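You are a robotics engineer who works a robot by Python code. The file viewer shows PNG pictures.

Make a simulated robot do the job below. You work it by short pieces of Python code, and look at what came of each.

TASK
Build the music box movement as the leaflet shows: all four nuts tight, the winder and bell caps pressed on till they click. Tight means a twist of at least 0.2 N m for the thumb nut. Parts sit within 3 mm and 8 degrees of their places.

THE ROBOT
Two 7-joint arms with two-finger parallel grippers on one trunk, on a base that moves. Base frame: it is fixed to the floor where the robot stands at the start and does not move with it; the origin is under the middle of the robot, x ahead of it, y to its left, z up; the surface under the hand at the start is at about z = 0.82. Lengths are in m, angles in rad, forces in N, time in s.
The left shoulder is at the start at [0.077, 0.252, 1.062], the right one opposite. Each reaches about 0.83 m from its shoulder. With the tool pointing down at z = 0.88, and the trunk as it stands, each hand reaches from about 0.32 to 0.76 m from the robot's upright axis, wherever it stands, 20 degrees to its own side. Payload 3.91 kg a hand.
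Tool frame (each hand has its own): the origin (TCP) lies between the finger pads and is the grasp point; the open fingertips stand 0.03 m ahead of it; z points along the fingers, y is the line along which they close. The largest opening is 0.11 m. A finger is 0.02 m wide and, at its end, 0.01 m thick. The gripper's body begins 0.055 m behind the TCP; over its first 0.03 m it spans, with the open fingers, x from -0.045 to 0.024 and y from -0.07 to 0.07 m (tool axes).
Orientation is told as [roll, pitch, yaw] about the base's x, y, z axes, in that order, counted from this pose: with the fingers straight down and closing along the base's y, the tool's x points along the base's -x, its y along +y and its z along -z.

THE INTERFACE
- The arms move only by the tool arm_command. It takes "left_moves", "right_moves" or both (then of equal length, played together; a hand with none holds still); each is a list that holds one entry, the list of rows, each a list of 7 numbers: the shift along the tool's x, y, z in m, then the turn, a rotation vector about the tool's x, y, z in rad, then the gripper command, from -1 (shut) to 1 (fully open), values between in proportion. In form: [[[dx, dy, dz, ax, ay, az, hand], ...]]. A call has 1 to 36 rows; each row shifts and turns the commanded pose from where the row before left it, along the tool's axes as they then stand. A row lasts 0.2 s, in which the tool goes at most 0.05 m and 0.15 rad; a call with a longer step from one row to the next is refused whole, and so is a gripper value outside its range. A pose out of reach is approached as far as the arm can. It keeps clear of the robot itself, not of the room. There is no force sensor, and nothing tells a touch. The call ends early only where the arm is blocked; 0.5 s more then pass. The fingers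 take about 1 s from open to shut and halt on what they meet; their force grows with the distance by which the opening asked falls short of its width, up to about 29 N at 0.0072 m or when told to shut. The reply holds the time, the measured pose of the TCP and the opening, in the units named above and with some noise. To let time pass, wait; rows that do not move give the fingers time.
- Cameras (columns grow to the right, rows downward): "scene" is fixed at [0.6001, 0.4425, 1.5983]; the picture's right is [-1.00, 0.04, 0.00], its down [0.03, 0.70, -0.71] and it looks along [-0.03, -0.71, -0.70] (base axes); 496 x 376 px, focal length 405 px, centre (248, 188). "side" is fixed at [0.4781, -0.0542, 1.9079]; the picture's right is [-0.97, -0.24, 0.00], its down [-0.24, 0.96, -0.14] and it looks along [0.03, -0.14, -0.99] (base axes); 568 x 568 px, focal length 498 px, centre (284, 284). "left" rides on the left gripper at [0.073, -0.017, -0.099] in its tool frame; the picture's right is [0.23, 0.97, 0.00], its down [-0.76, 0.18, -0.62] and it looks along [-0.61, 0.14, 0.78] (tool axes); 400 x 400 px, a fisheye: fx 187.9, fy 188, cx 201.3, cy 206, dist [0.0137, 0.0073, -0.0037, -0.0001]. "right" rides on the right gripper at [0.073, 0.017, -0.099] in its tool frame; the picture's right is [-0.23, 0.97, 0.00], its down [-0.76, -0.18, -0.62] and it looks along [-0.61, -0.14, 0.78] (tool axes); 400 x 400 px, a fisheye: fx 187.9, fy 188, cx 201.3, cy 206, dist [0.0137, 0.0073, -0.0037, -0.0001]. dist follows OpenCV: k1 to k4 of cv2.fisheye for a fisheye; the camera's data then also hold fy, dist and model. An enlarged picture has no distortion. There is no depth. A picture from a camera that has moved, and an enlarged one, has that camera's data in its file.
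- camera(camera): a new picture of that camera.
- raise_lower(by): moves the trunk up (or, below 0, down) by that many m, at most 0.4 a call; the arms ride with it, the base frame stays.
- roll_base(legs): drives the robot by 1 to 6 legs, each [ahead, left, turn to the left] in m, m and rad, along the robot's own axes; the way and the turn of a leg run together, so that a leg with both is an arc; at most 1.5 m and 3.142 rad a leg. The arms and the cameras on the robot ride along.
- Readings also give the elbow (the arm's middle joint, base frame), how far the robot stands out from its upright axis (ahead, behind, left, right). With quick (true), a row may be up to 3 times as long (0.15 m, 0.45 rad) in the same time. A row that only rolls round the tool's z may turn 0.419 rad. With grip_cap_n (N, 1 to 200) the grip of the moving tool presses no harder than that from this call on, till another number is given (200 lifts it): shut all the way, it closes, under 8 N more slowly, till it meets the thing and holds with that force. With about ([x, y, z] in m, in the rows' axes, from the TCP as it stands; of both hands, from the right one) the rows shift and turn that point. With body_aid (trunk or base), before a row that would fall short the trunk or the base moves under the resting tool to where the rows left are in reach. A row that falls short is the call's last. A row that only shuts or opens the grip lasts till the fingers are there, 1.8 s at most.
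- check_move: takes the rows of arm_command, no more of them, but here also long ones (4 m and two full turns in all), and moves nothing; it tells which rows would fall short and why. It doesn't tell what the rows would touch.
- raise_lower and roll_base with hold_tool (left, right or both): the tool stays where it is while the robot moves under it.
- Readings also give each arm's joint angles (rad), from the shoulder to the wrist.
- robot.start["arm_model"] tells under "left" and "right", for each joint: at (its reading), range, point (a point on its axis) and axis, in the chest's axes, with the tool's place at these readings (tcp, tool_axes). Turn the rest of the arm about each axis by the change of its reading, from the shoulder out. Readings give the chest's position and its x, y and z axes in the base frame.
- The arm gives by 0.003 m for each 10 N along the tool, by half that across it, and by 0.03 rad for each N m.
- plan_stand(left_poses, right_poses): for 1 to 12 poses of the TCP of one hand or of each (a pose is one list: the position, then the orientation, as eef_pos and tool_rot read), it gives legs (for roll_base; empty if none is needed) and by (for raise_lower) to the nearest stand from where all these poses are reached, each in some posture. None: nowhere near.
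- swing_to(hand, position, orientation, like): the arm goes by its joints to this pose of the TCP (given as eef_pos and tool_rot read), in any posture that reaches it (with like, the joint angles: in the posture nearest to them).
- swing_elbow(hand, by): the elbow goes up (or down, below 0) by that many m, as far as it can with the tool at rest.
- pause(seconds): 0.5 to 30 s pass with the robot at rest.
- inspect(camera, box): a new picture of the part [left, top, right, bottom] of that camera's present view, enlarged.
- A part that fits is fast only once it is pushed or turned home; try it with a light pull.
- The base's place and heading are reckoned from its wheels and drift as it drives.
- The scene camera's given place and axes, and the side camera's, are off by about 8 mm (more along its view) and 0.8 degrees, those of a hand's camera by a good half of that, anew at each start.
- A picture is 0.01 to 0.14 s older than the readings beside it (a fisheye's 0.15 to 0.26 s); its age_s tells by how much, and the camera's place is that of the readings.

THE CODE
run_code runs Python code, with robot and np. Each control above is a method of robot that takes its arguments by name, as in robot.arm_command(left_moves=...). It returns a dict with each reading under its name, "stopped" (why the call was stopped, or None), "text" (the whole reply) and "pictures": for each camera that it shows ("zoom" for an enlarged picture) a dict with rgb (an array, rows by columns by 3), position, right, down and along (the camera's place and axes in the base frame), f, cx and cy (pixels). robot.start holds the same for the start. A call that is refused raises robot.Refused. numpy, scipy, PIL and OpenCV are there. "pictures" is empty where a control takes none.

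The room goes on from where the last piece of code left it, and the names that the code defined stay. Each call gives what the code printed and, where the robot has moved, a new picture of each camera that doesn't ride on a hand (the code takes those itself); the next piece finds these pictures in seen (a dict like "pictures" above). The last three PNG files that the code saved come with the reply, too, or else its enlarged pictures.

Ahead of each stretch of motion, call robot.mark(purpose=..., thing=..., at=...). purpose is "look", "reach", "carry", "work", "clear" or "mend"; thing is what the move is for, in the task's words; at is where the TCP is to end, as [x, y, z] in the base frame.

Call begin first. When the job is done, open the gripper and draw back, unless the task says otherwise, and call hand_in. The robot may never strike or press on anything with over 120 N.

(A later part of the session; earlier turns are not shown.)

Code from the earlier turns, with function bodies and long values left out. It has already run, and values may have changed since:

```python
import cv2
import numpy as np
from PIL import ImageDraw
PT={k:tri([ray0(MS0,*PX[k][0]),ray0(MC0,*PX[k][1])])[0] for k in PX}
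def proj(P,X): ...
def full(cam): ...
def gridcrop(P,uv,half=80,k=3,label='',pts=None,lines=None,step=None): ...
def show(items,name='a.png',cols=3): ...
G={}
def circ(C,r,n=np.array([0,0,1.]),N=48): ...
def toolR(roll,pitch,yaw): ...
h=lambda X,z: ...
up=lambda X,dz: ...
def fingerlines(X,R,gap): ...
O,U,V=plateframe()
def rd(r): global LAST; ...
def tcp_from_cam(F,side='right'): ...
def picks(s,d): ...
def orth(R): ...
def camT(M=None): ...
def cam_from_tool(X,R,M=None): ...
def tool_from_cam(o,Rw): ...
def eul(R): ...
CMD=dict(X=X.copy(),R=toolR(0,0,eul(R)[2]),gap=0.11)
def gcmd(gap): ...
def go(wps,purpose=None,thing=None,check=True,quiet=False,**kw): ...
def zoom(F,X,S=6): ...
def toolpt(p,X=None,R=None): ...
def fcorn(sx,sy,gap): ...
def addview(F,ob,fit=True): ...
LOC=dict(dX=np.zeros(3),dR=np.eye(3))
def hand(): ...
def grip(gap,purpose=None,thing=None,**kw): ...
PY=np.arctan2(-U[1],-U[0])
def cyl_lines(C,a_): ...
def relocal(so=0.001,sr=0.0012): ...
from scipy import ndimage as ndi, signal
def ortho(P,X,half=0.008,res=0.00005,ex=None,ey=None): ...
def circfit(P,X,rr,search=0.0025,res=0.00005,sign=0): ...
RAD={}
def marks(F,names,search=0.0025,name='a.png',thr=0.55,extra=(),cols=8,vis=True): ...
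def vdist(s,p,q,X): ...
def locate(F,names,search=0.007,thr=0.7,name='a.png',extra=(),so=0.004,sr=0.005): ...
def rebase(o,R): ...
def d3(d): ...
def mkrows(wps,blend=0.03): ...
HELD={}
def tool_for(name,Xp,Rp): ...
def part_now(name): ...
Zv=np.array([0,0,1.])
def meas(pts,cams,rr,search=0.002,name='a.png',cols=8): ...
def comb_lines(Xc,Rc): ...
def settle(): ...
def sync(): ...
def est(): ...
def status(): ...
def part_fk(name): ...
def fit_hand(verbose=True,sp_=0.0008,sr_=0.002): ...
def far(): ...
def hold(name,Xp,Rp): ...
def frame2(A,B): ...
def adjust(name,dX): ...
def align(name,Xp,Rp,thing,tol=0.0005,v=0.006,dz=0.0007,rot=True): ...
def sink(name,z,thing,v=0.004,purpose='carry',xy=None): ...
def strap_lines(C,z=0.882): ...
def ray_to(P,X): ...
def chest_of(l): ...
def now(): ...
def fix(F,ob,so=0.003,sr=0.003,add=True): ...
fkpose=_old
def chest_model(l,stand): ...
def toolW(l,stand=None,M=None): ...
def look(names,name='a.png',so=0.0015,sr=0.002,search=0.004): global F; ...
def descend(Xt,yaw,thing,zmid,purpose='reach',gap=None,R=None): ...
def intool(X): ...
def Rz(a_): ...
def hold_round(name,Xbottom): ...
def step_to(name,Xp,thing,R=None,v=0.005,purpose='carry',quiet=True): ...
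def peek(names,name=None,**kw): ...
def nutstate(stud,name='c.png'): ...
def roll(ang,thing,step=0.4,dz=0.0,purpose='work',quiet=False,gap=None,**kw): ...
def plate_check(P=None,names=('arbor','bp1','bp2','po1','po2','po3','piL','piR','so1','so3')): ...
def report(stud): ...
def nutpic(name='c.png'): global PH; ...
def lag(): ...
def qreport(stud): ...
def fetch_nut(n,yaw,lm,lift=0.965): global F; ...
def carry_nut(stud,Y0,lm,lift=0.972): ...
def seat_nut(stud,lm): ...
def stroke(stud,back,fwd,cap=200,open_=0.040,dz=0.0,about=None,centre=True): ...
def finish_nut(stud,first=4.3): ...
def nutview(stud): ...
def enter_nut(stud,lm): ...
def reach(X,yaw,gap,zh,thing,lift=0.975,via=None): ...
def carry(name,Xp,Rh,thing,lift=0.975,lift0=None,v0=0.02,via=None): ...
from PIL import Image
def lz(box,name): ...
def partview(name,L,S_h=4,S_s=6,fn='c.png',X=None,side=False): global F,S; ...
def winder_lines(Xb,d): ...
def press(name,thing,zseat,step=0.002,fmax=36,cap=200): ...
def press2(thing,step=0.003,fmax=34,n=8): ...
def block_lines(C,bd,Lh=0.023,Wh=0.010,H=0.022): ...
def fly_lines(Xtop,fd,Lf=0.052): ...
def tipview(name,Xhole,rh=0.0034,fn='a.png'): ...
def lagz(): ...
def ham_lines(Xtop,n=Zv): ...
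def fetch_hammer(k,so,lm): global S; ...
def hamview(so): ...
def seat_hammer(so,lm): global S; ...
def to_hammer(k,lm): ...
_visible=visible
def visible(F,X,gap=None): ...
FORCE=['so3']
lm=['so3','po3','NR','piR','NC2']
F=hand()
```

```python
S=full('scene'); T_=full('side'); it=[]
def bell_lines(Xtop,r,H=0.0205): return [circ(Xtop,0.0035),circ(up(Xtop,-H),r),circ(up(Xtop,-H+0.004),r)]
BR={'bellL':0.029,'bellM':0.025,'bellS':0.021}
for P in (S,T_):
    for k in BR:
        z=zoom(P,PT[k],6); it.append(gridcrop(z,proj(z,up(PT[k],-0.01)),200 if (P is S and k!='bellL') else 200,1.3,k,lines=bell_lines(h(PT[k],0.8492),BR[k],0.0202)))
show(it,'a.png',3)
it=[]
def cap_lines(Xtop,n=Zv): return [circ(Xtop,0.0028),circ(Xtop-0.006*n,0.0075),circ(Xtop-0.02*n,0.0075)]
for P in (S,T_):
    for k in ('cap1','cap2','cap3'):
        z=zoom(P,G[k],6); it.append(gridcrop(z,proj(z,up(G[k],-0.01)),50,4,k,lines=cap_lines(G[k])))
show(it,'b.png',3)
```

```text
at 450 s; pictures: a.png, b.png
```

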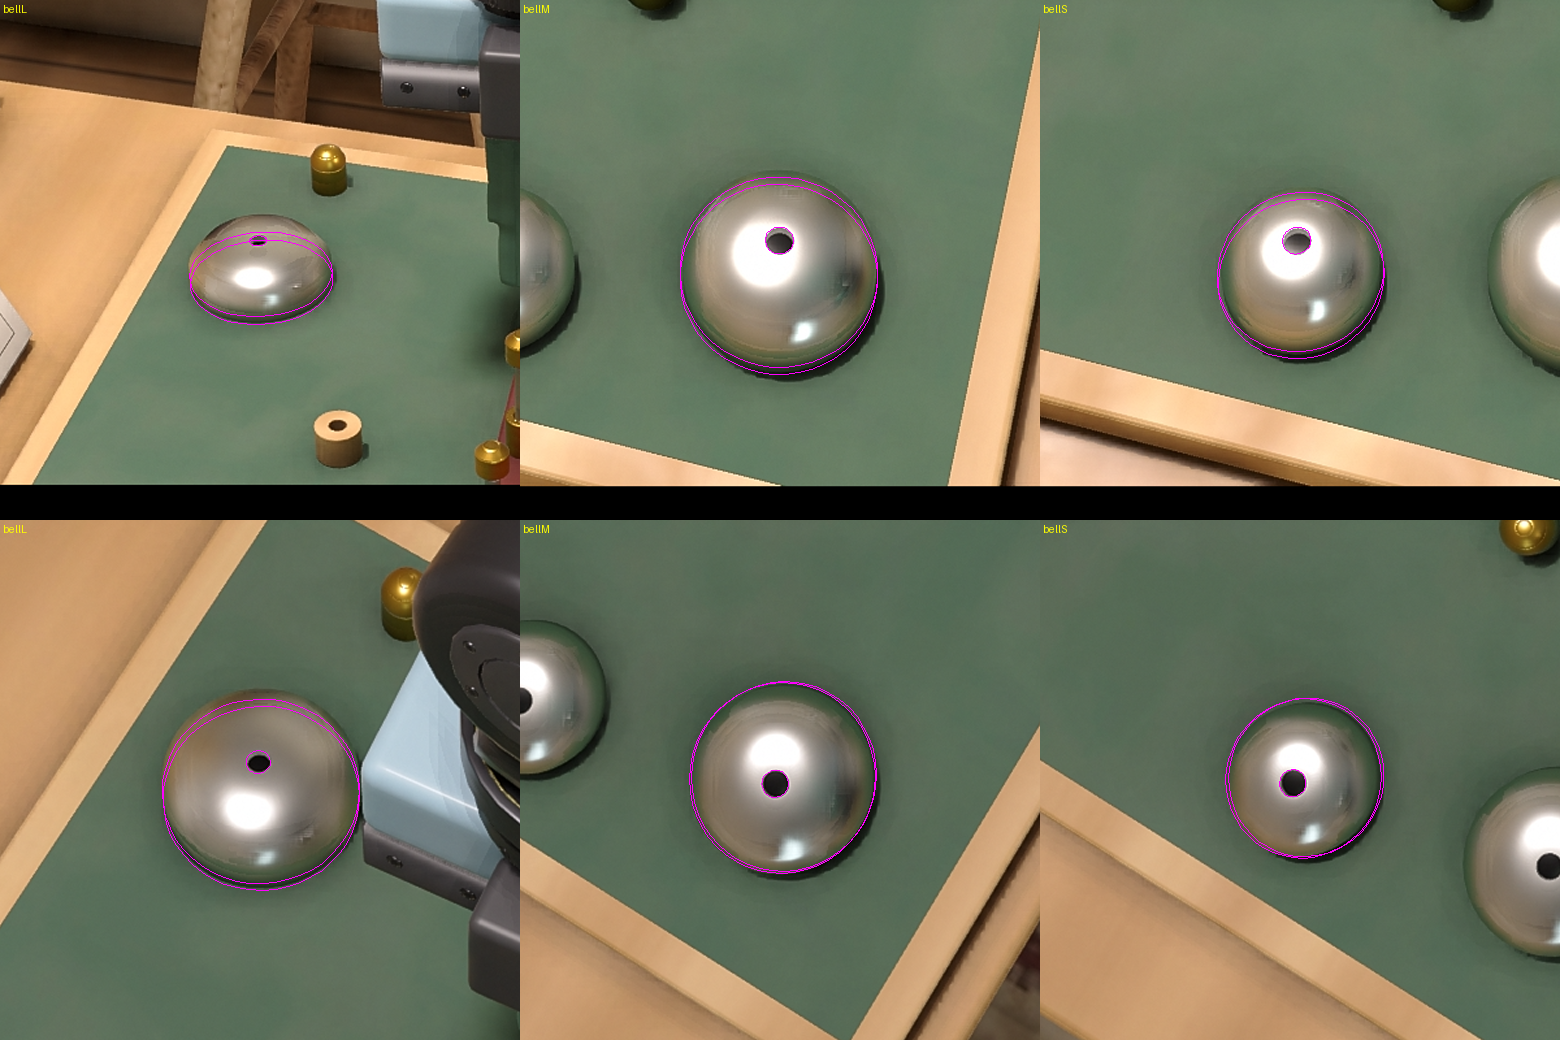

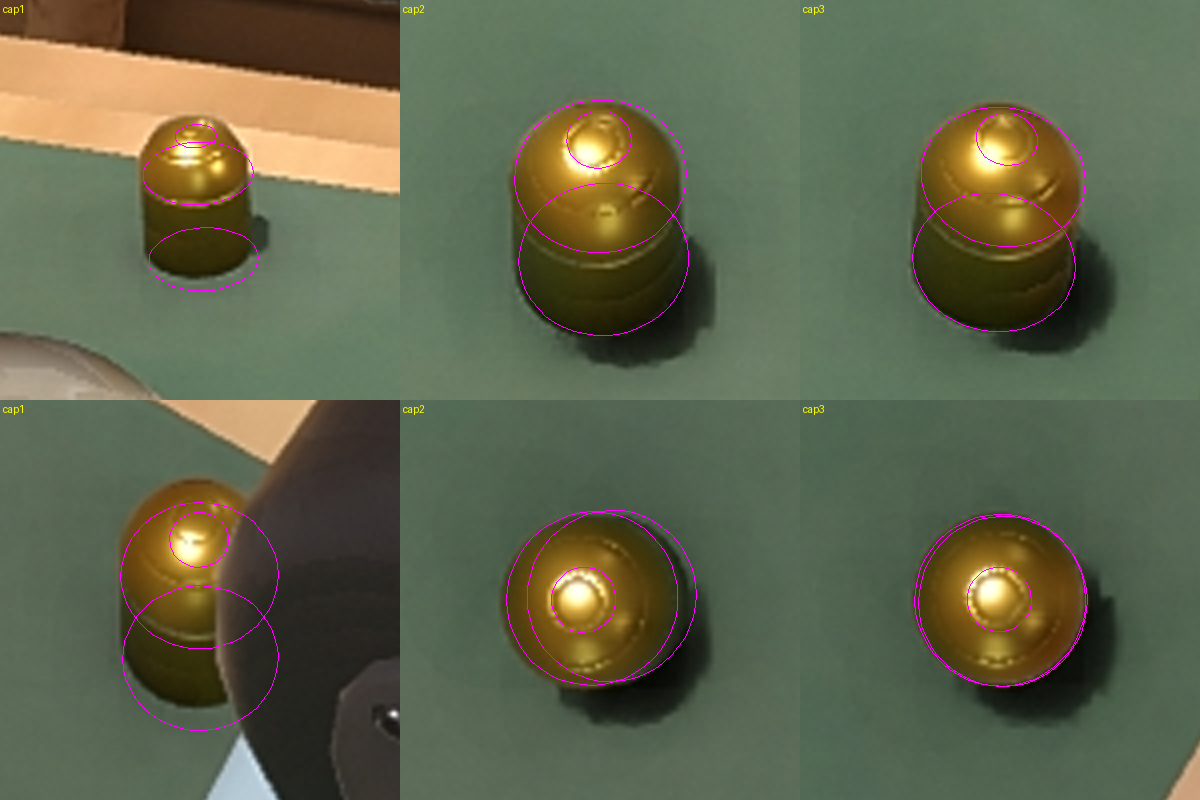

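```python
FORCE=[]
DY=PY-np.pi/4; RD=toolR(0,0,DY)
sync(); grip(0.024,'clear','hammer')
far(); LOC['dX']=np.array([0,0,0.0015]); sync()
X0=CMD['X'].copy(); Xb_=PT['bellS']
go([dict(X=h(X0,0.957),v=0.03,b=0.012),dict(X=h(X0-0.05*U+0.015*V,0.96),gap=0.058,b=0.02),dict(X=h(Xb_,0.95),yaw=DY,b=0.04,v=0.045),dict(X=h(Xb_,0.885),v=0.025)],'reach','small bell',quiet=True); settle()
PT['cap2']=G['cap2'].copy(); RAD['cap2']=(0.0022,0.0030)
ob=look(['bellS','bellM'],name='b.png')
S=full('scene'); T_=full('side')
partview(None,bell_lines(h(Xb_,0.8492),0.021,0.0202),X=up(Xb_,-0.005),S_h=2.5,S_s=3)
res=meas({'hm%d'%i:h(PT['so%d'%i],0.8946) for i in (1,2,3)},[S,T_],(0.0026,0.0034),search=0.003,name='a.png')
```

```text
t 450.6 fk uvz [0.1598 0.1061 0.9098] eul [ 0.0023 -0.003   1.3665] | fk-cmd [-0.  -0.2 -0.6] eef-fk [-1.1  0.5 -0.9] rot err [0.1 2.  0.3] | gap 0.0235 | q [-0.738  1.089  1.618  1.344  1.374 -1.827 -1.698]
t 455.4 fk uvz [-0.4661  0.0664  0.8818] eul [0.0007 0.0051 0.5834] | fk-cmd [ 0.5 -0.4 -3.2] eef-fk [ 2.2  0.8 -1.7] rot err [-2.2  4.6  3.3] | gap 0.0573 | q [-0.84   2.224  1.403  1.984  1.651 -1.504  0.874]
['bellS', 'bellM']
FIX n=2 uvz [-0.4655  0.0657  0.8822] eul [0.0006 0.0052 0.5838] true-fk [ 0.6 -0.7  0.4] LOC [ 0.6 -0.7  1.9]
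hm1 scene offset [ 1.3 -2.   0. ] score 0.01
hm1 side offset [-0.4  0.2  0. ] score 0.93
hm2 scene offset [3. 3. 0.] score 0.40
hm2 side offset [ 0.  -0.3  0. ] score 0.91
hm3 scene offset [-3.  -0.6  0. ] score 0.44
hm3 side offset [-0.1 -0.4  0. ] score 0.90
at 455 s; pictures: scene, side, b.png, c.png, a.png
```

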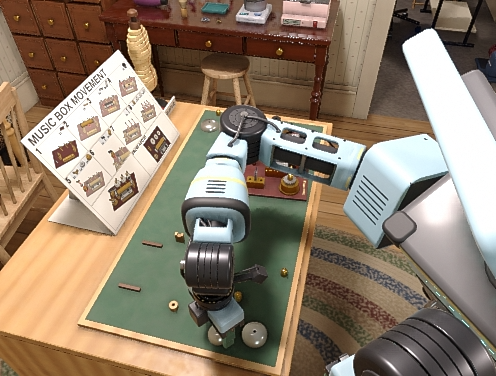

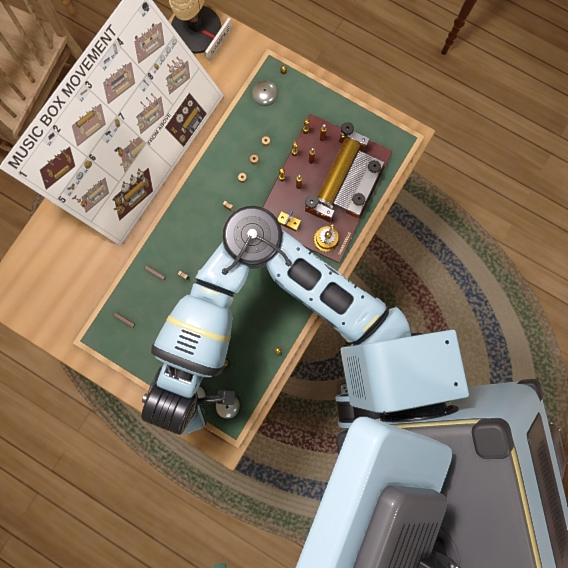

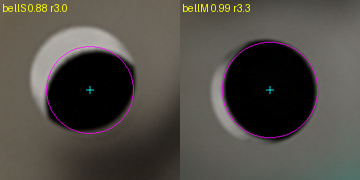

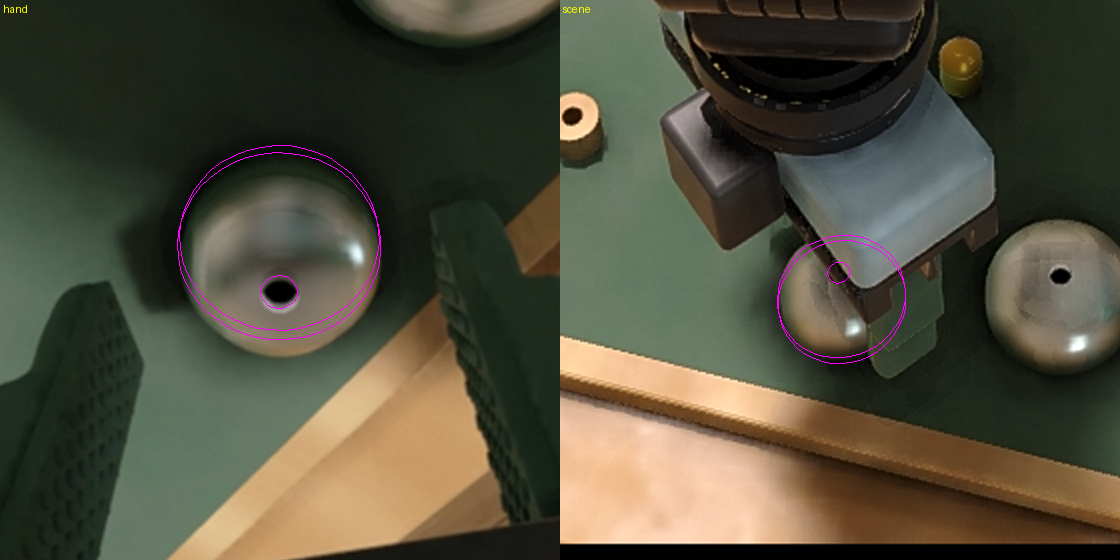

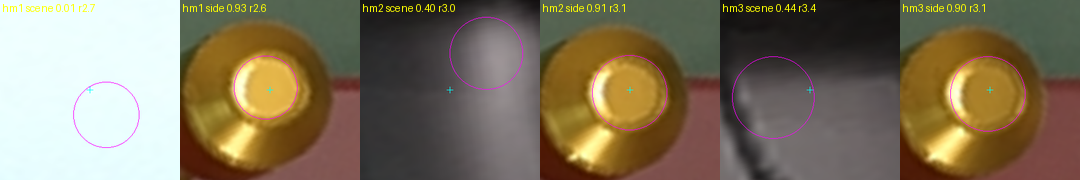

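```python
_circfit=circfit
def circfit(P,X,rr,search=0.0025,res=0.00005,sign=0):
    if len(rr)==2: return _circfit(P,X,rr,search,res,sign)
    # polarity-free fit: mean |cos| between gradient and radius
    half=rr[1]+search+0.001; im=ortho(P,X,half,res); n=im.shape[0]//2
    g=np.log(im.astype(np.float32).sum(2)+30); gx=ndi.gaussian_filter(g,2.5,order=(0,1)); gy=ndi.gaussian_filter(g,2.5,order=(1,0))
    m=np.hypot(gx,gy)+1e-9; k=np.tanh(m/0.012); c2=k*(gx*gx-gy*gy)/m**2; s2=k*2*gx*gy/m**2
    best=(-1,)
    for r in np.arange(rr[0],rr[1]+1e-9,0.0001)/res:
        hh=int(r+4); yy,xx=np.mgrid[-hh:hh+1,-hh:hh+1]; d=np.hypot(xx,yy)+1e-9; w=np.exp(-(d-r)**2/2/1.2**2); w/=w.sum()
        sc=cv2.filter2D(c2,-1,(w*(xx*xx-yy*yy)/d**2).astype(np.float32))+cv2.filter2D(s2,-1,(w*2*xx*yy/d**2).astype(np.float32))
        s=int(search/res); sub=sc[n-s:n+s+1,n-s:n+s+1]; i,j=np.unravel_index(sub.argmax(),sub.shape)
        if sub[i,j]>best[0]: best=(sub[i,j],j-s,i-s,r)
    sc,dx,dy,r=best; Xc=X+dx*res*U-dy*res*V
    vis=Image.fromarray(im); d=ImageDraw.Draw(vis); d.ellipse([n+dx-r,n+dy-r,n+dx+r,n+dy+r],outline=(255,0,255)); d.line([n-5,n,n+5,n],fill=(0,255,255)); d.line([n,n-5,n,n+5],fill=(0,255,255))
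    return Xc,min(1.0,float(sc)*1.5),r*res,vis
for k in BR: RAD[k]=(0.0034,0.0036,'abs')
ob=look(['bellS','bellM'],name='b.png',search=0.002,so=0.003)
X,R=fkpose(); Lf=fingerlines(X,R,LAST['right_finger_gap']); Xt=X+R@np.array([0,0.035,0.03]); zs=zoom(S,Xt,6); zf=zoom(F,PT['bellS'],3)
show([gridcrop(zs,proj(zs,Xt),70,4,'scene',lines=Lf),gridcrop(zs,proj(zs,Xt),70,4,'scene'),gridcrop(zf,proj(zf,up(PT['bellS'],-0.005)),140,2,'hand',lines=bell_lines(h(PT['bellS'],0.8492),0.021,0.0202))],'a.png',3)
```

```text
['bellS', 'bellM']
FIX n=2 uvz [-0.4656  0.0657  0.8807] eul [0.0011 0.0057 0.5806] true-fk [-0.1 -0.  -1.5] LOC [ 0.5 -0.7  0.4]
at 455 s; pictures: b.png, a.png
```

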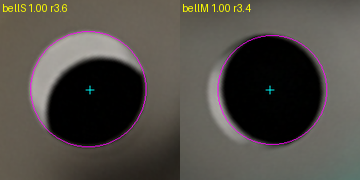

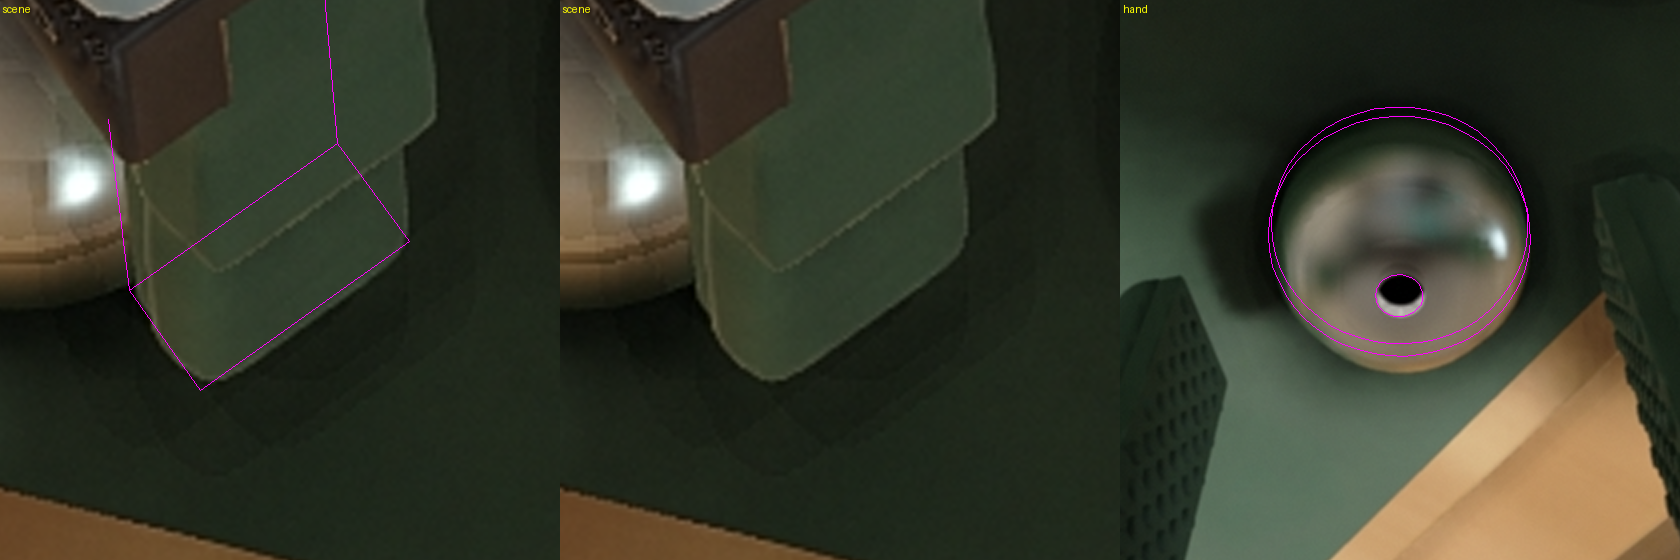

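```python
Xb_=PT['bellS']
descend(h(Xb_,0.8596),DY,'small bell',0.866)
grip(0.0,'reach','small bell',grip_cap_n=10); settle()
F=hand(); res=meas({'hole':h(Xb_,0.8492)},[F],RAD['bellS'],search=0.003,name='b.png')
partview(None,bell_lines(h(Xb_,0.8492),0.021,0.0202),X=up(Xb_,-0.005),S_h=2.5,S_s=3)
```

```text
t 456.1 fk uvz [-0.4672  0.0669  0.866 ] eul [-0.0007  0.0077  0.5816] | fk-cmd [-0.6  0.1  0. ] eef-fk [-1.8  1.4  0.5] rot err [-4.8  6.1  1.4] | gap 0.0573 | q [-0.86   2.232  1.382  1.976  1.627 -1.477  0.873]
t 457.0 fk uvz [-0.4667  0.0679  0.8609] eul [0.0024 0.0042 0.5799] | fk-cmd [-0.7  1.2  1.3] eef-fk [-1.3  0.6 -0.4] rot err [-0.3  4.8 -0.3] | gap 0.0573 | q [-0.848  2.234  1.339  1.972  1.623 -1.44   0.869]
t 458.8 fk uvz [-0.4669  0.0676  0.861 ] eul [0.0022 0.0029 0.5819] | fk-cmd [-0.9  0.9  1.4] eef-fk [-1.3  1.  -0.8] rot err [0.2 3.6 1.7] | gap 0.0374 | q [-0.846  2.234  1.339  1.974  1.623 -1.44   0.869]
t 459.3 fk uvz [-0.467   0.0683  0.861 ] eul [0.0021 0.0026 0.5799] | fk-cmd [-0.9  1.6  1.5] eef-fk [-1.2  0.3 -1. ] rot err [ 0.3  3.4 -0.3] | gap 0.0374 | q [-0.846  2.234  1.339  1.972  1.623 -1.44   0.869]
hole right offset [-0.2  1.4  0. ] score 1.00
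at 459 s; pictures: scene, side, b.png, c.png
```

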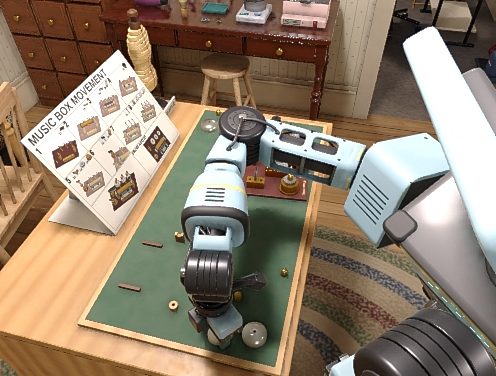

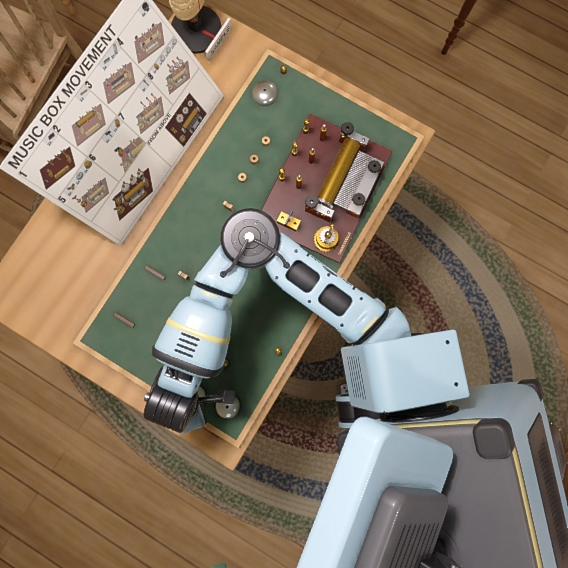

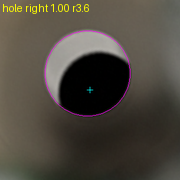

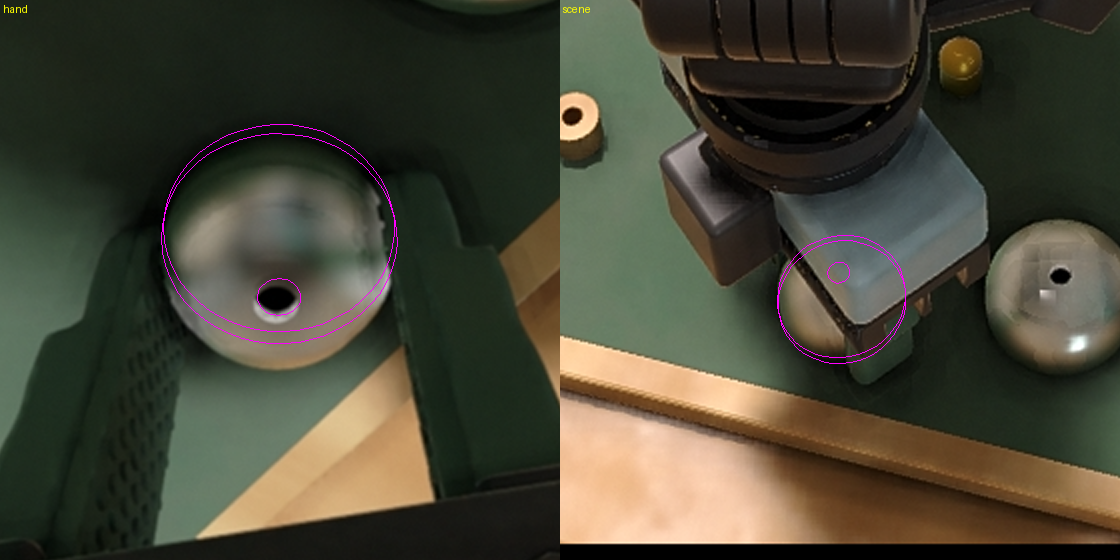

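```python
Xtop=res[('hole','right')]
hold_round('bell',Xtop); print(HELD['bell'][0])
sync(); go([dict(X=up(CMD['X'],0.012),v=0.006)],'carry','small bell'); settle()
P_,R_=part_fk('bell'); F=hand(); res=meas({'hole':P_},[F],RAD['bellS'],search=0.004,name='b.png')
partview(None,bell_lines(P_,0.021,0.0202),X=up(P_,-0.005),S_h=2.5,S_s=3)
```

```text
[ 0.0002 -0.0001  0.0118]
t 460.1 fk uvz [-0.4667  0.0678  0.8721] eul [0.0035 0.0034 0.5808] | fk-cmd [ 0.3 -0.5 -0.9] eef-fk [-1.4 -0.1  1.6] rot err [0.8 1.4 0.9] | gap 0.0374 | q [-0.824  2.232  1.346  1.974  1.646 -1.457  0.866]
t 460.6 fk uvz [-0.4667  0.0678  0.8721] eul [0.0035 0.0035 0.5808] | fk-cmd [ 0.3 -0.5 -1. ] eef-fk [-1.3 -0.   1.6] rot err [0.8 1.5 0.9] | gap 0.0374 | q [-0.824  2.232  1.346  1.974  1.646 -1.457  0.866]
hole right offset [ 0.1 -0.1  0. ] score 1.00
at 461 s; pictures: scene, side, b.png, c.png
```

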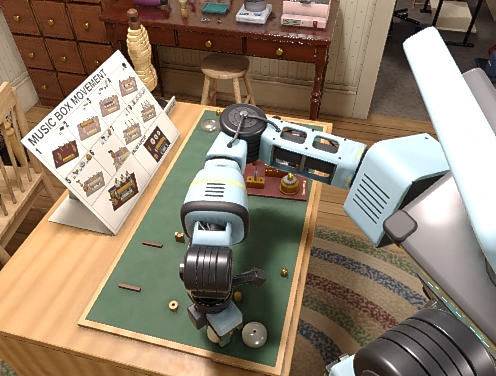

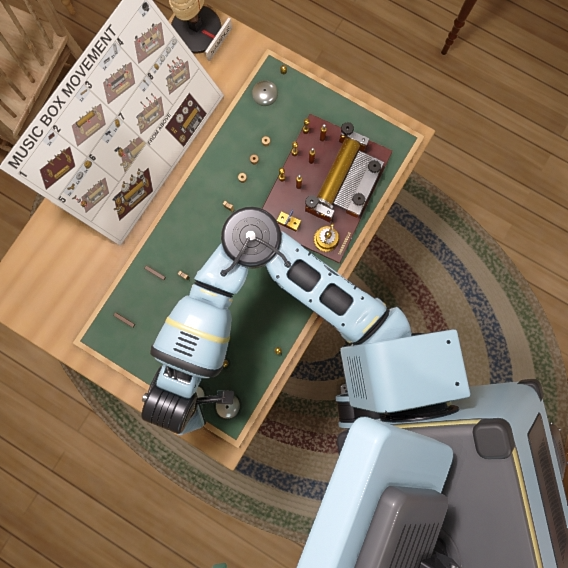

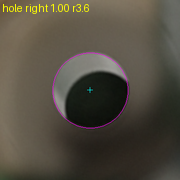

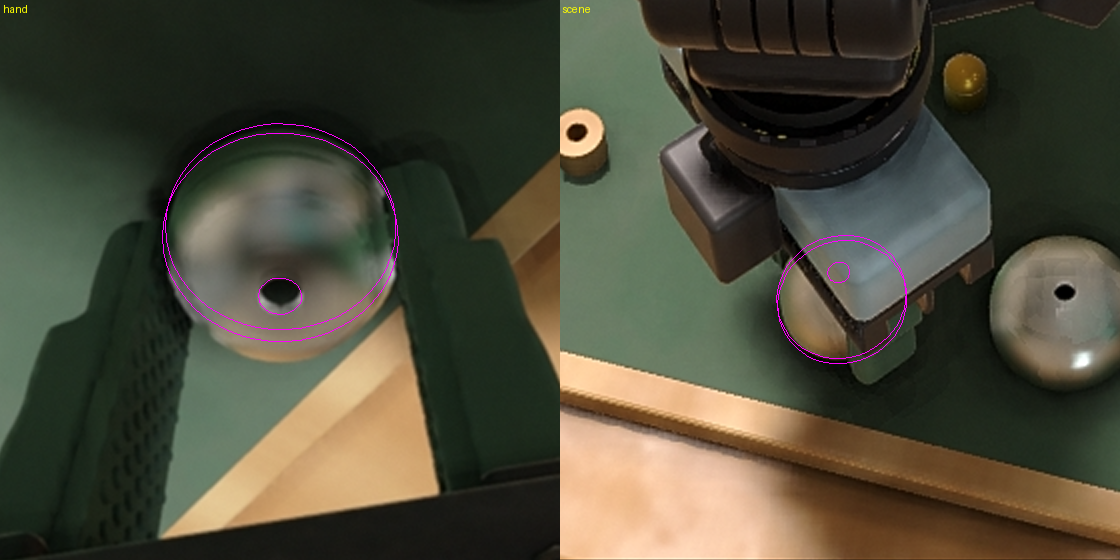

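```python
for i in (1,2,3):
    PT['hm%d'%i]=h(PT['so%d'%i],0.8946); RAD['hm%d'%i]=(0.0026,0.0034)
LOC['dX']=np.array([0,-0.0005,0.001]); LOC['dR']=np.eye(3); sync()
carry('bell',up(PT['po3'],0.012),RD,'small bell',lift=0.965,lift0=0.004,v0=0.02)
lm=['NR','piR','NC2','NC1','po2','po1','hm2','hm1','hm3','NL','piL']
ob=look(lm,name='b.png'); S=full('scene')
def bellview(k,po):
    P_,R_=part_fk('bell'); r=meas({'hole':P_},[F,S],RAD[k],search=0.003,name='a.png')
    partview(None,bell_lines(P_,BR[k],0.0202)+[circ(PT[po],0.0016),circ(h(PT[po],0.841),0.0055)],X=up(P_,-0.005),S_h=2.5,S_s=5)
    return P_,r
P_,res=bellview('bellS','po3')
```

```text
t 465.6 fk uvz [0.1603 0.0632 0.9307] eul [-0.0044 -0.005   0.5785] | fk-cmd [ 0.5 -2.8 -0.3] eef-fk [-1.6 -0.4 -1.1] rot err [-1.  -6.6 -1.7] | gap 0.0374 | q [-0.831  0.963  1.721  1.494  1.44  -1.852 -0.887]
['piR', 'NC2', 'NC1', 'piL']
FIX n=4 uvz [0.1601 0.0631 0.9296] eul [-0.0042 -0.0076  0.5768] true-fk [-0.2 -0.1 -1.1] LOC [ 0.3  0.  -0.1]
hole right offset [ 0.1 -0.1  0. ] score 1.00
hole scene offset [ 1.3 -0.3  0. ] score 1.00
  hole tri [0.1606 0.0627 0.9184] pred [0.1603 0.0631 0.9177] err 0.00
at 466 s; pictures: scene, side, b.png, a.png, c.png
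```

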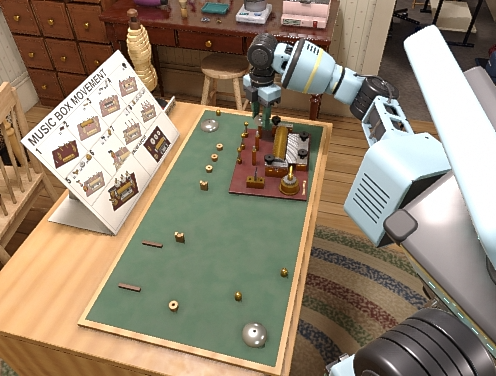

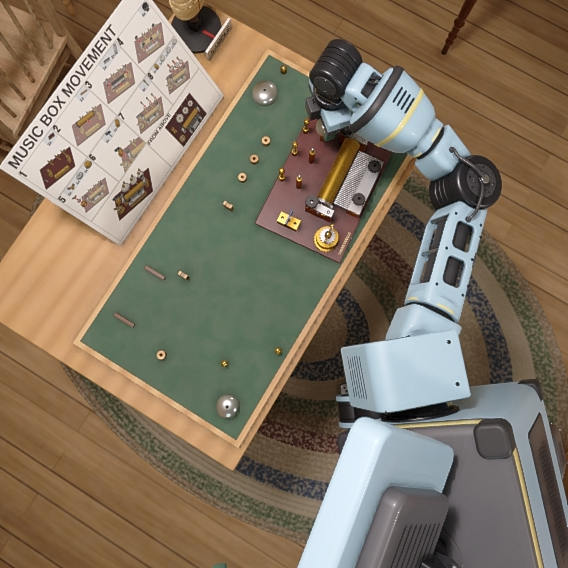

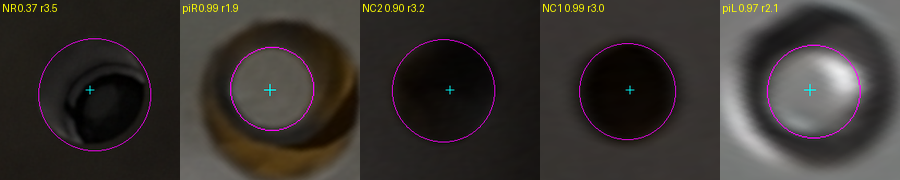

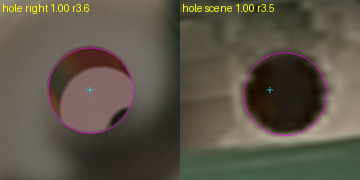

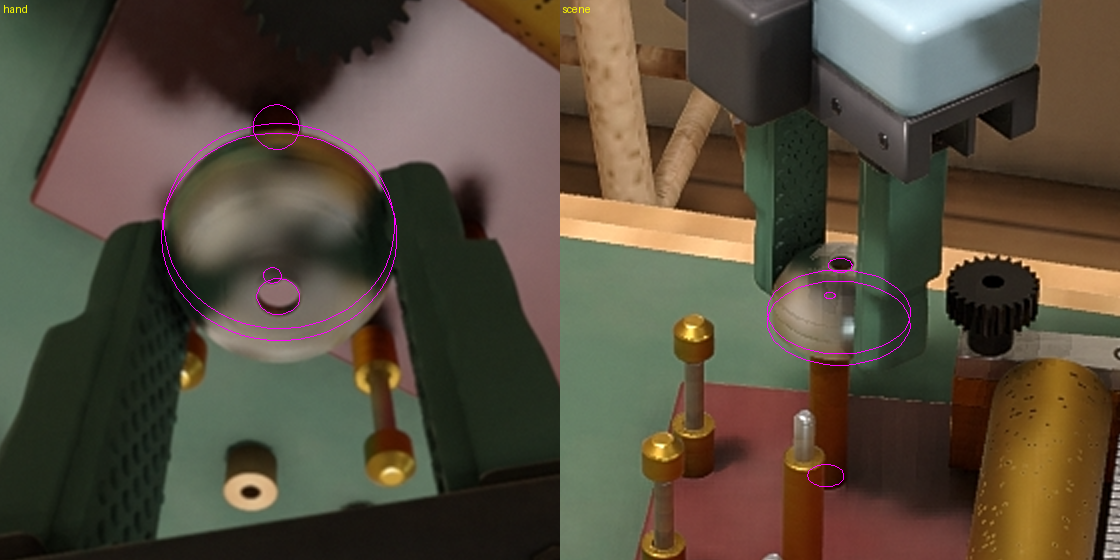

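```python
adjust('bell',res['hole']-P_)
lm=['piR','NC2','NC1','piL','hm2']
step_to('bell',up(PT['po3'],0.0052),'small bell',R=RD,v=0.004); settle()
ob=peek(lm); S=full('scene'); P_,res=bellview('bellS','po3'); print('err',d3(res.get('hole',P_)-PT['po3']))
```

```text
t 466.8 fk uvz [0.1589 0.0678 0.9246] eul [-0.001  -0.0003  0.5788] | fk-cmd [-0.6  1.3  1.2] eef-fk [-0.5 -1.7  1.3] rot err [-0.7 -0.8 -1.4] | gap 0.0374 | q [-0.829  0.976  1.703  1.484  1.436 -1.843 -0.885]
['piR', 'NC2', 'NC1', 'piL']
FIX n=4 uvz [0.1594 0.0669 0.9252] eul [-0.0006 -0.0023  0.5769] true-fk [ 0.5 -0.9  0.5] LOC [ 0.8 -0.9  0.4]
hole right offset [-0.1  0.2  0. ] score 1.00
hole scene offset [-0.2  0.3  0. ] score 1.00
  hole tri [0.1598 0.0667 0.9139] pred [0.1598 0.0664 0.914 ] err 0.01
err [-0.2  0.7  6.8]
at 467 s; pictures: scene, side, a.png, c.png
```

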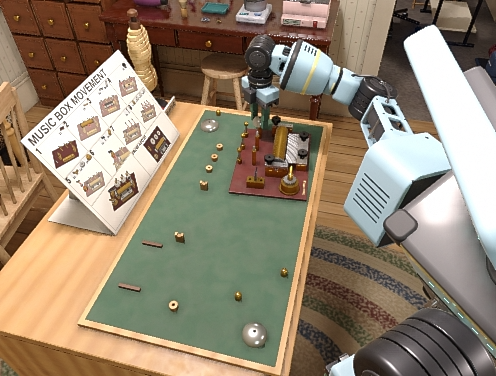

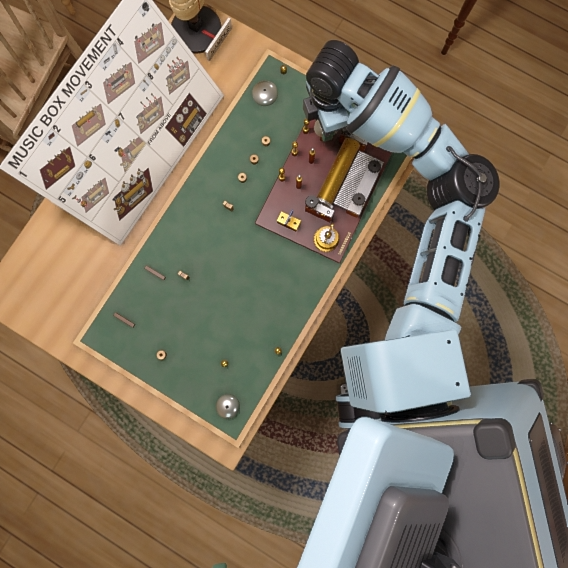

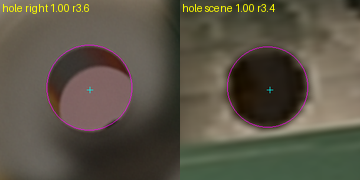

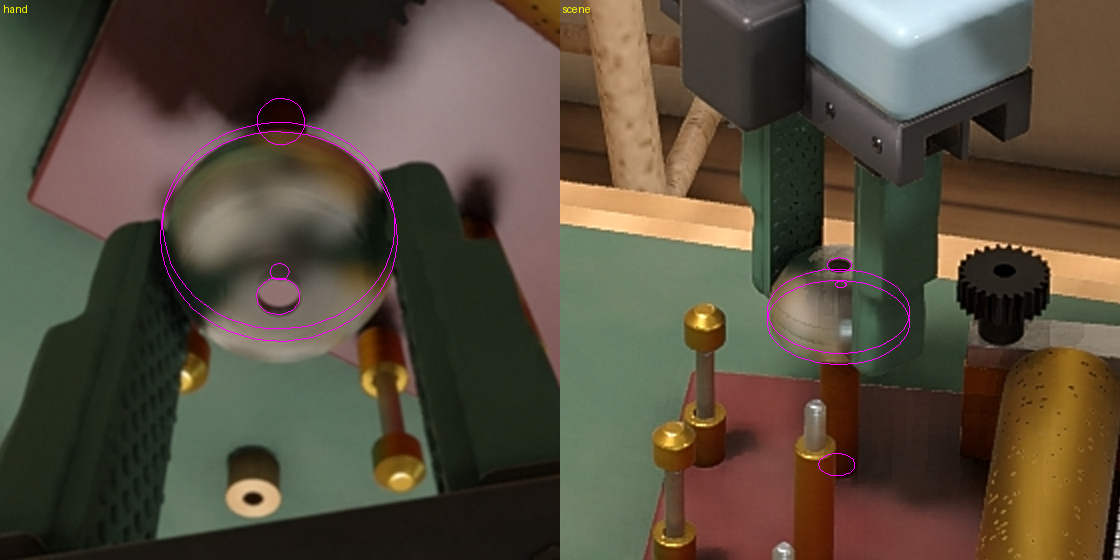

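```python
adjust('bell',res['hole']-P_)
l0=lagz()
sink('bell',0.9045,'small bell',v=0.003,xy=PT['po3'])
if lagz()-l0<0.0015: sink('bell',0.8968,'small bell',v=0.004,xy=PT['po3'])
settle(); ob=peek(lm); S=full('scene'); P_,res=bellview('bellS','po3'); print('err',d3(res.get('hole',P_)-PT['po3']))
```

```text
t 468.0 fk uvz [0.1592 0.0658 0.9165] eul [ 0.0008 -0.0036  0.5773] | fk-cmd [-0.4 -0.1  2.4] eef-fk [ 0.2 -0.2 -1.2] rot err [ 2.6 -2.6 -2.9] | gap 0.0374 | q [-0.819  0.967  1.676  1.491  1.435 -1.824 -0.885]
part [0.1596 0.0656 0.9053]
t 468.9 fk uvz [0.1599 0.066  0.9074] eul [ 0.0006 -0.0028  0.5755] | fk-cmd [-0.1 -0.3  1.8] eef-fk [-0.8  0.3 -1. ] rot err [ 2.1 -2.  -4.6] | gap 0.0374 | q [-0.81   0.962  1.648  1.492  1.431 -1.803 -0.885]
part [0.1602 0.0657 0.8962]
t 469.4 fk uvz [0.1599 0.0661 0.9078] eul [-0.0001 -0.0036  0.5754] | fk-cmd [-0.  -0.2  2.2] eef-fk [-0.9  0.2 -1.1] rot err [ 1.9 -3.  -4.8] | gap 0.0374 | q [-0.81   0.962  1.649  1.492  1.431 -1.803 -0.885]
['piR', 'NC2', 'piL']
FIX n=3 uvz [0.1596 0.0662 0.9074] eul [ 0.     -0.0045  0.5762] true-fk [-0.3  0.1 -0.4] LOC [ 0.5 -0.7 -0. ]
hole right offset [ 0.1 -0.1  0. ] score 1.00
hole scene offset [-0.2  0.4  0. ] score 0.73
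  hole tri [0.1599 0.0662 0.8959] pred [0.1599 0.066  0.8962] err 0.19
err [  0.    0.2 -11.2]
at 469 s; pictures: scene, side, a.png, c.png
```

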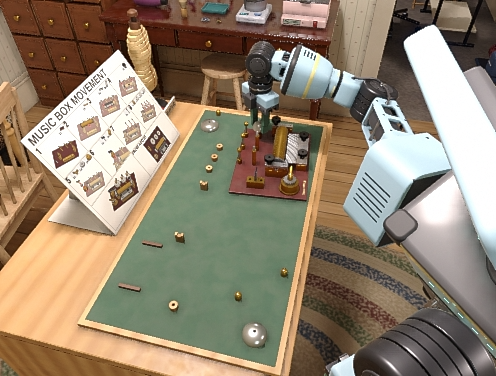

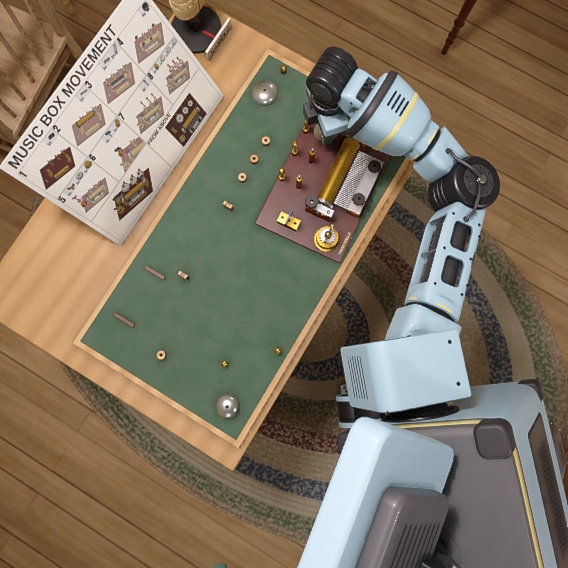

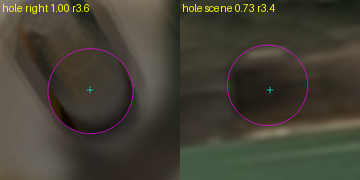

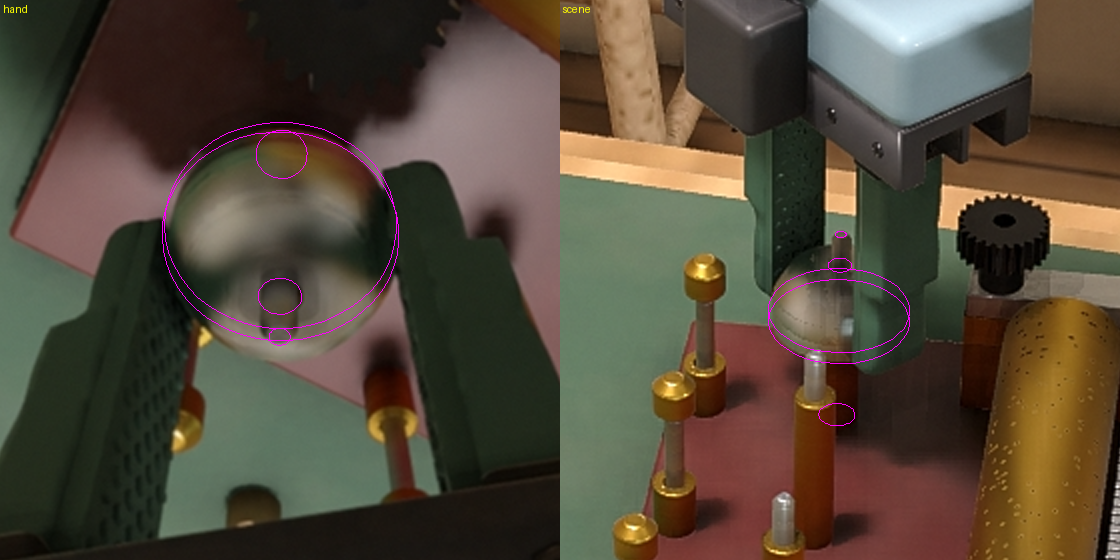

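```python
sync(); grip(0.050,'clear','small bell')
LOC['dX']=np.array([0.0003,-0.0005,0.0005]); LOC['dR']=np.eye(3); sync()
X0=CMD['X'].copy(); Xb_=PT['bellM']
go([dict(X=h(X0,0.957),v=0.025,b=0.012),dict(X=h(X0-0.05*U,0.96),gap=0.066,b=0.02),dict(X=h(Xb_,0.95),yaw=DY,b=0.04,v=0.045),dict(X=h(Xb_,0.886),v=0.025)],'reach','middle bell',quiet=True); settle()
ob=look(['bellM','cap2'],name='b.png',so=0.003)
S=full('scene'); T_=full('side')
X,R=fkpose(); Lf=fingerlines(X,R,LAST['right_finger_gap']); Xt=X+R@np.array([0,0.039,0.03]); zs=zoom(S,Xt,6); zf=zoom(F,Xb_,3); Xq=h(PT['po3'],0.896); zt=zoom(T_,Xq,6)
show([gridcrop(zs,proj(zs,Xt),70,4,'scene',lines=Lf),gridcrop(zf,proj(zf,up(Xb_,-0.005)),140,2,'hand',lines=bell_lines(h(Xb_,0.8492),0.025,0.0202)),gridcrop(zt,proj(zt,Xq),140,2,'side',lines=bell_lines(Xq,0.021,0.0202))],'a.png',3)
```

```text
t 470.0 fk uvz [0.1596 0.0661 0.907 ] eul [ 0.0007 -0.0037  0.5763] | fk-cmd [-0.  -0.1 -0.4] eef-fk [0.  0.1 0.4] rot err [0.2 1.  0.1] | gap 0.0506 | q [-0.81   0.962  1.648  1.492  1.431 -1.803 -0.885]
t 474.8 fk uvz [-0.4558 -0.006   0.8844] eul [0.0014 0.0035 0.5783] | fk-cmd [ 0.6 -1.8 -1.6] eef-fk [1.  0.2 1.2] rot err [-0.8  3.7 -1.9] | gap 0.0653 | q [-0.813  2.22   1.4    2.225  1.656 -1.491  1.114]
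['bellM']
FIX n=1 uvz [-0.4558 -0.007   0.8839] eul [0.0014 0.0036 0.5783] true-fk [ 0.  -0.9 -0.5] LOC [ 0.5 -0.5  0. ]
at 475 s; pictures: scene, side, b.png, a.png
```

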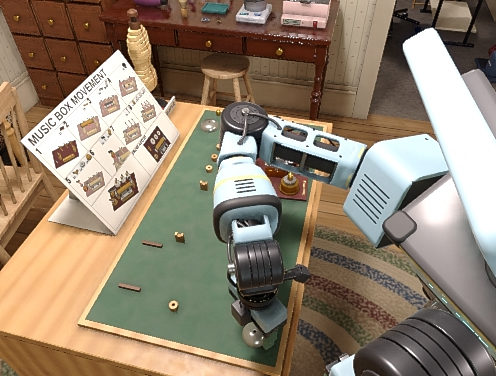

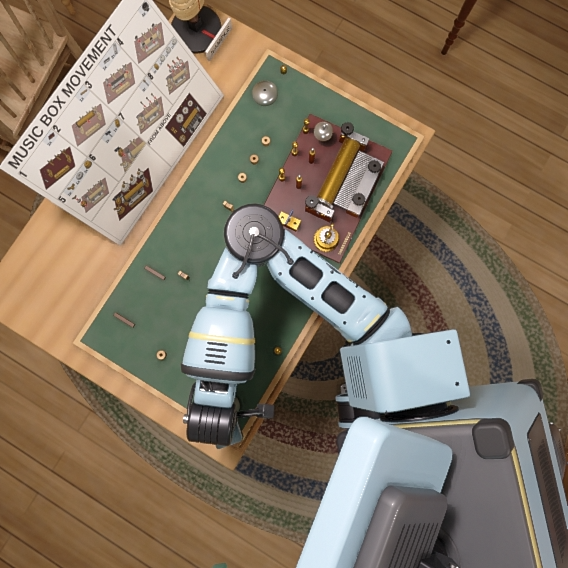

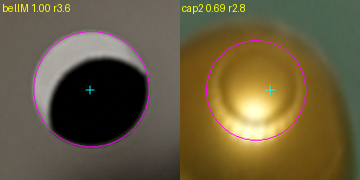

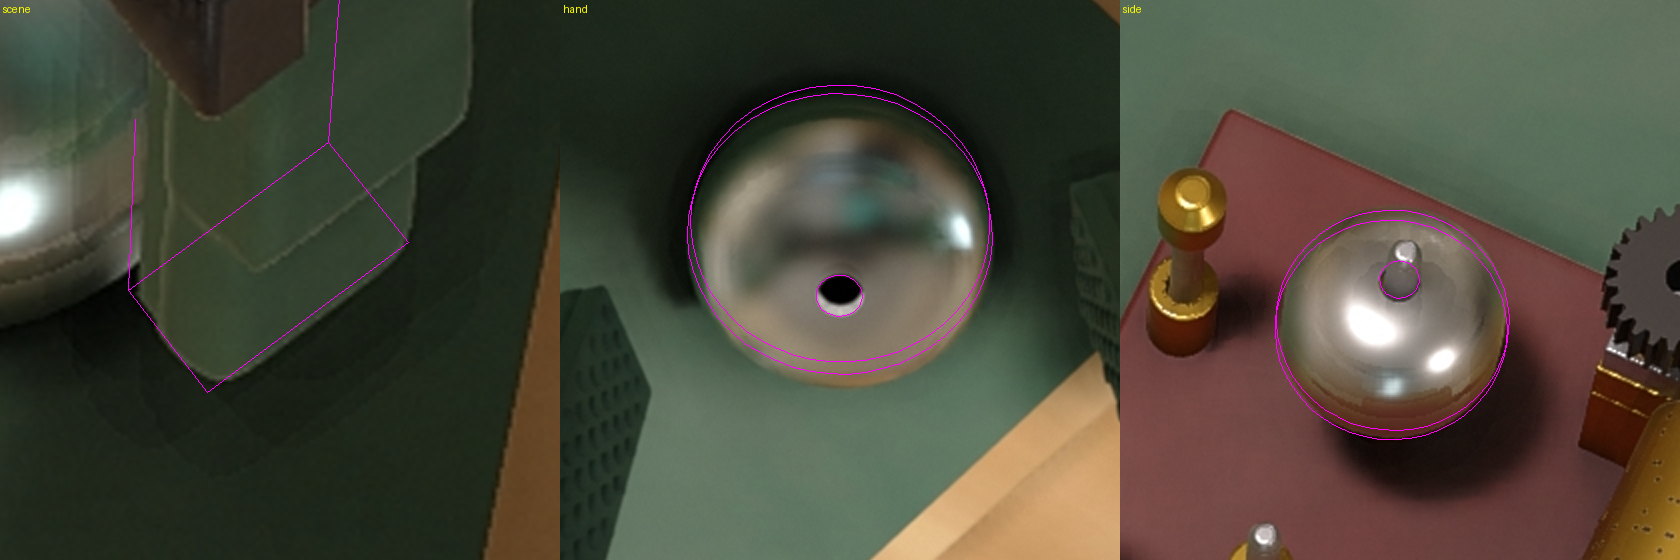

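```python
def fetch_bell(k,yaw,thing):
    global F
    Xb_=PT[k]
    descend(h(Xb_,0.8600),yaw,thing,0.866)
    grip(0.0,'reach',thing,grip_cap_n=10); settle()
    F=hand(); res=meas({'hole':h(Xb_,0.8492)},[F],RAD[k],search=0.003,name=None)
    hold_round('bell',res[('hole','right')]); print(HELD['bell'][0])
    sync(); go([dict(X=up(CMD['X'],0.012),v=0.006)],'carry',thing); settle()
    P_,R_=part_fk('bell'); F=hand(); res=meas({'hole':P_},[F],RAD[k],search=0.004,name='b.png')
    partview(None,bell_lines(P_,BR[k],0.0202),X=up(P_,-0.005),S_h=2.5,S_s=3)
    return np.linalg.norm(res[('hole','right')]-P_)
print(fetch_bell('bellM',DY,'middle bell'))
```

```text
t 475.5 fk uvz [-0.4574 -0.0027  0.8656] eul [0.0031 0.0044 0.5879] | fk-cmd [-1.   1.5 -0.4] eef-fk [ 1.   0.6 -0. ] rot err [0.2 5.4 7.7] | gap 0.0653 | q [-0.84   2.224  1.368  2.21   1.614 -1.457  1.094]
t 476.1 fk uvz [-0.4558 -0.0042  0.8598] eul [0.0023 0.0056 0.5859] | fk-cmd [-0.3  1.5 -0.6] eef-fk [ 0.7 -0.2 -0.7] rot err [-1.2  6.   5.7] | gap 0.0653 | q [-0.826  2.225  1.332  2.217  1.606 -1.433  1.101]
t 477.6 fk uvz [-0.456  -0.0047  0.8596] eul [-0.0023  0.0001  0.5876] | fk-cmd [-0.6  1.  -0.7] eef-fk [ 0.9  0.  -0.8] rot err [-2.  -1.1  7.4] | gap 0.049 | q [-0.824  2.227  1.33   2.222  1.599 -1.433  1.107]
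t 478.1 fk uvz [-0.456  -0.0047  0.8596] eul [-0.0023  0.0001  0.5876] | fk-cmd [-0.6  1.  -0.7] eef-fk [ 0.9  0.  -0.8] rot err [-2.  -1.1  7.4] | gap 0.049 | q [-0.824  2.227  1.33   2.222  1.599 -1.433  1.107]
hole right offset [ 0.2 -0.5  0. ] score 1.00
[-0.0002  0.0001  0.0104]
t 478.9 fk uvz [-0.4561 -0.0042  0.8725] eul [-0.0011 -0.0018  0.5856] | fk-cmd [-0.1  0.5  0.9] eef-fk [ 1.3 -0.2 -0.6] rot err [ 2.  -0.9 -1.9] | gap 0.049 | q [-0.796  2.224  1.342  2.222  1.632 -1.449  1.103]
t 479.4 fk uvz [-0.4561 -0.0042  0.8725] eul [-0.0011 -0.0018  0.5856] | fk-cmd [-0.1  0.5  0.9] eef-fk [ 1.3 -0.2 -0.7] rot err [ 2.  -0.9 -1.9] | gap 0.049 | q [-0.796  2.224  1.342  2.222  1.632 -1.449  1.103]
hole right offset [0.1 0.  0. ] score 1.00
0.0001000000000000032
at 479 s; pictures: scene, side, b.png, c.png
```

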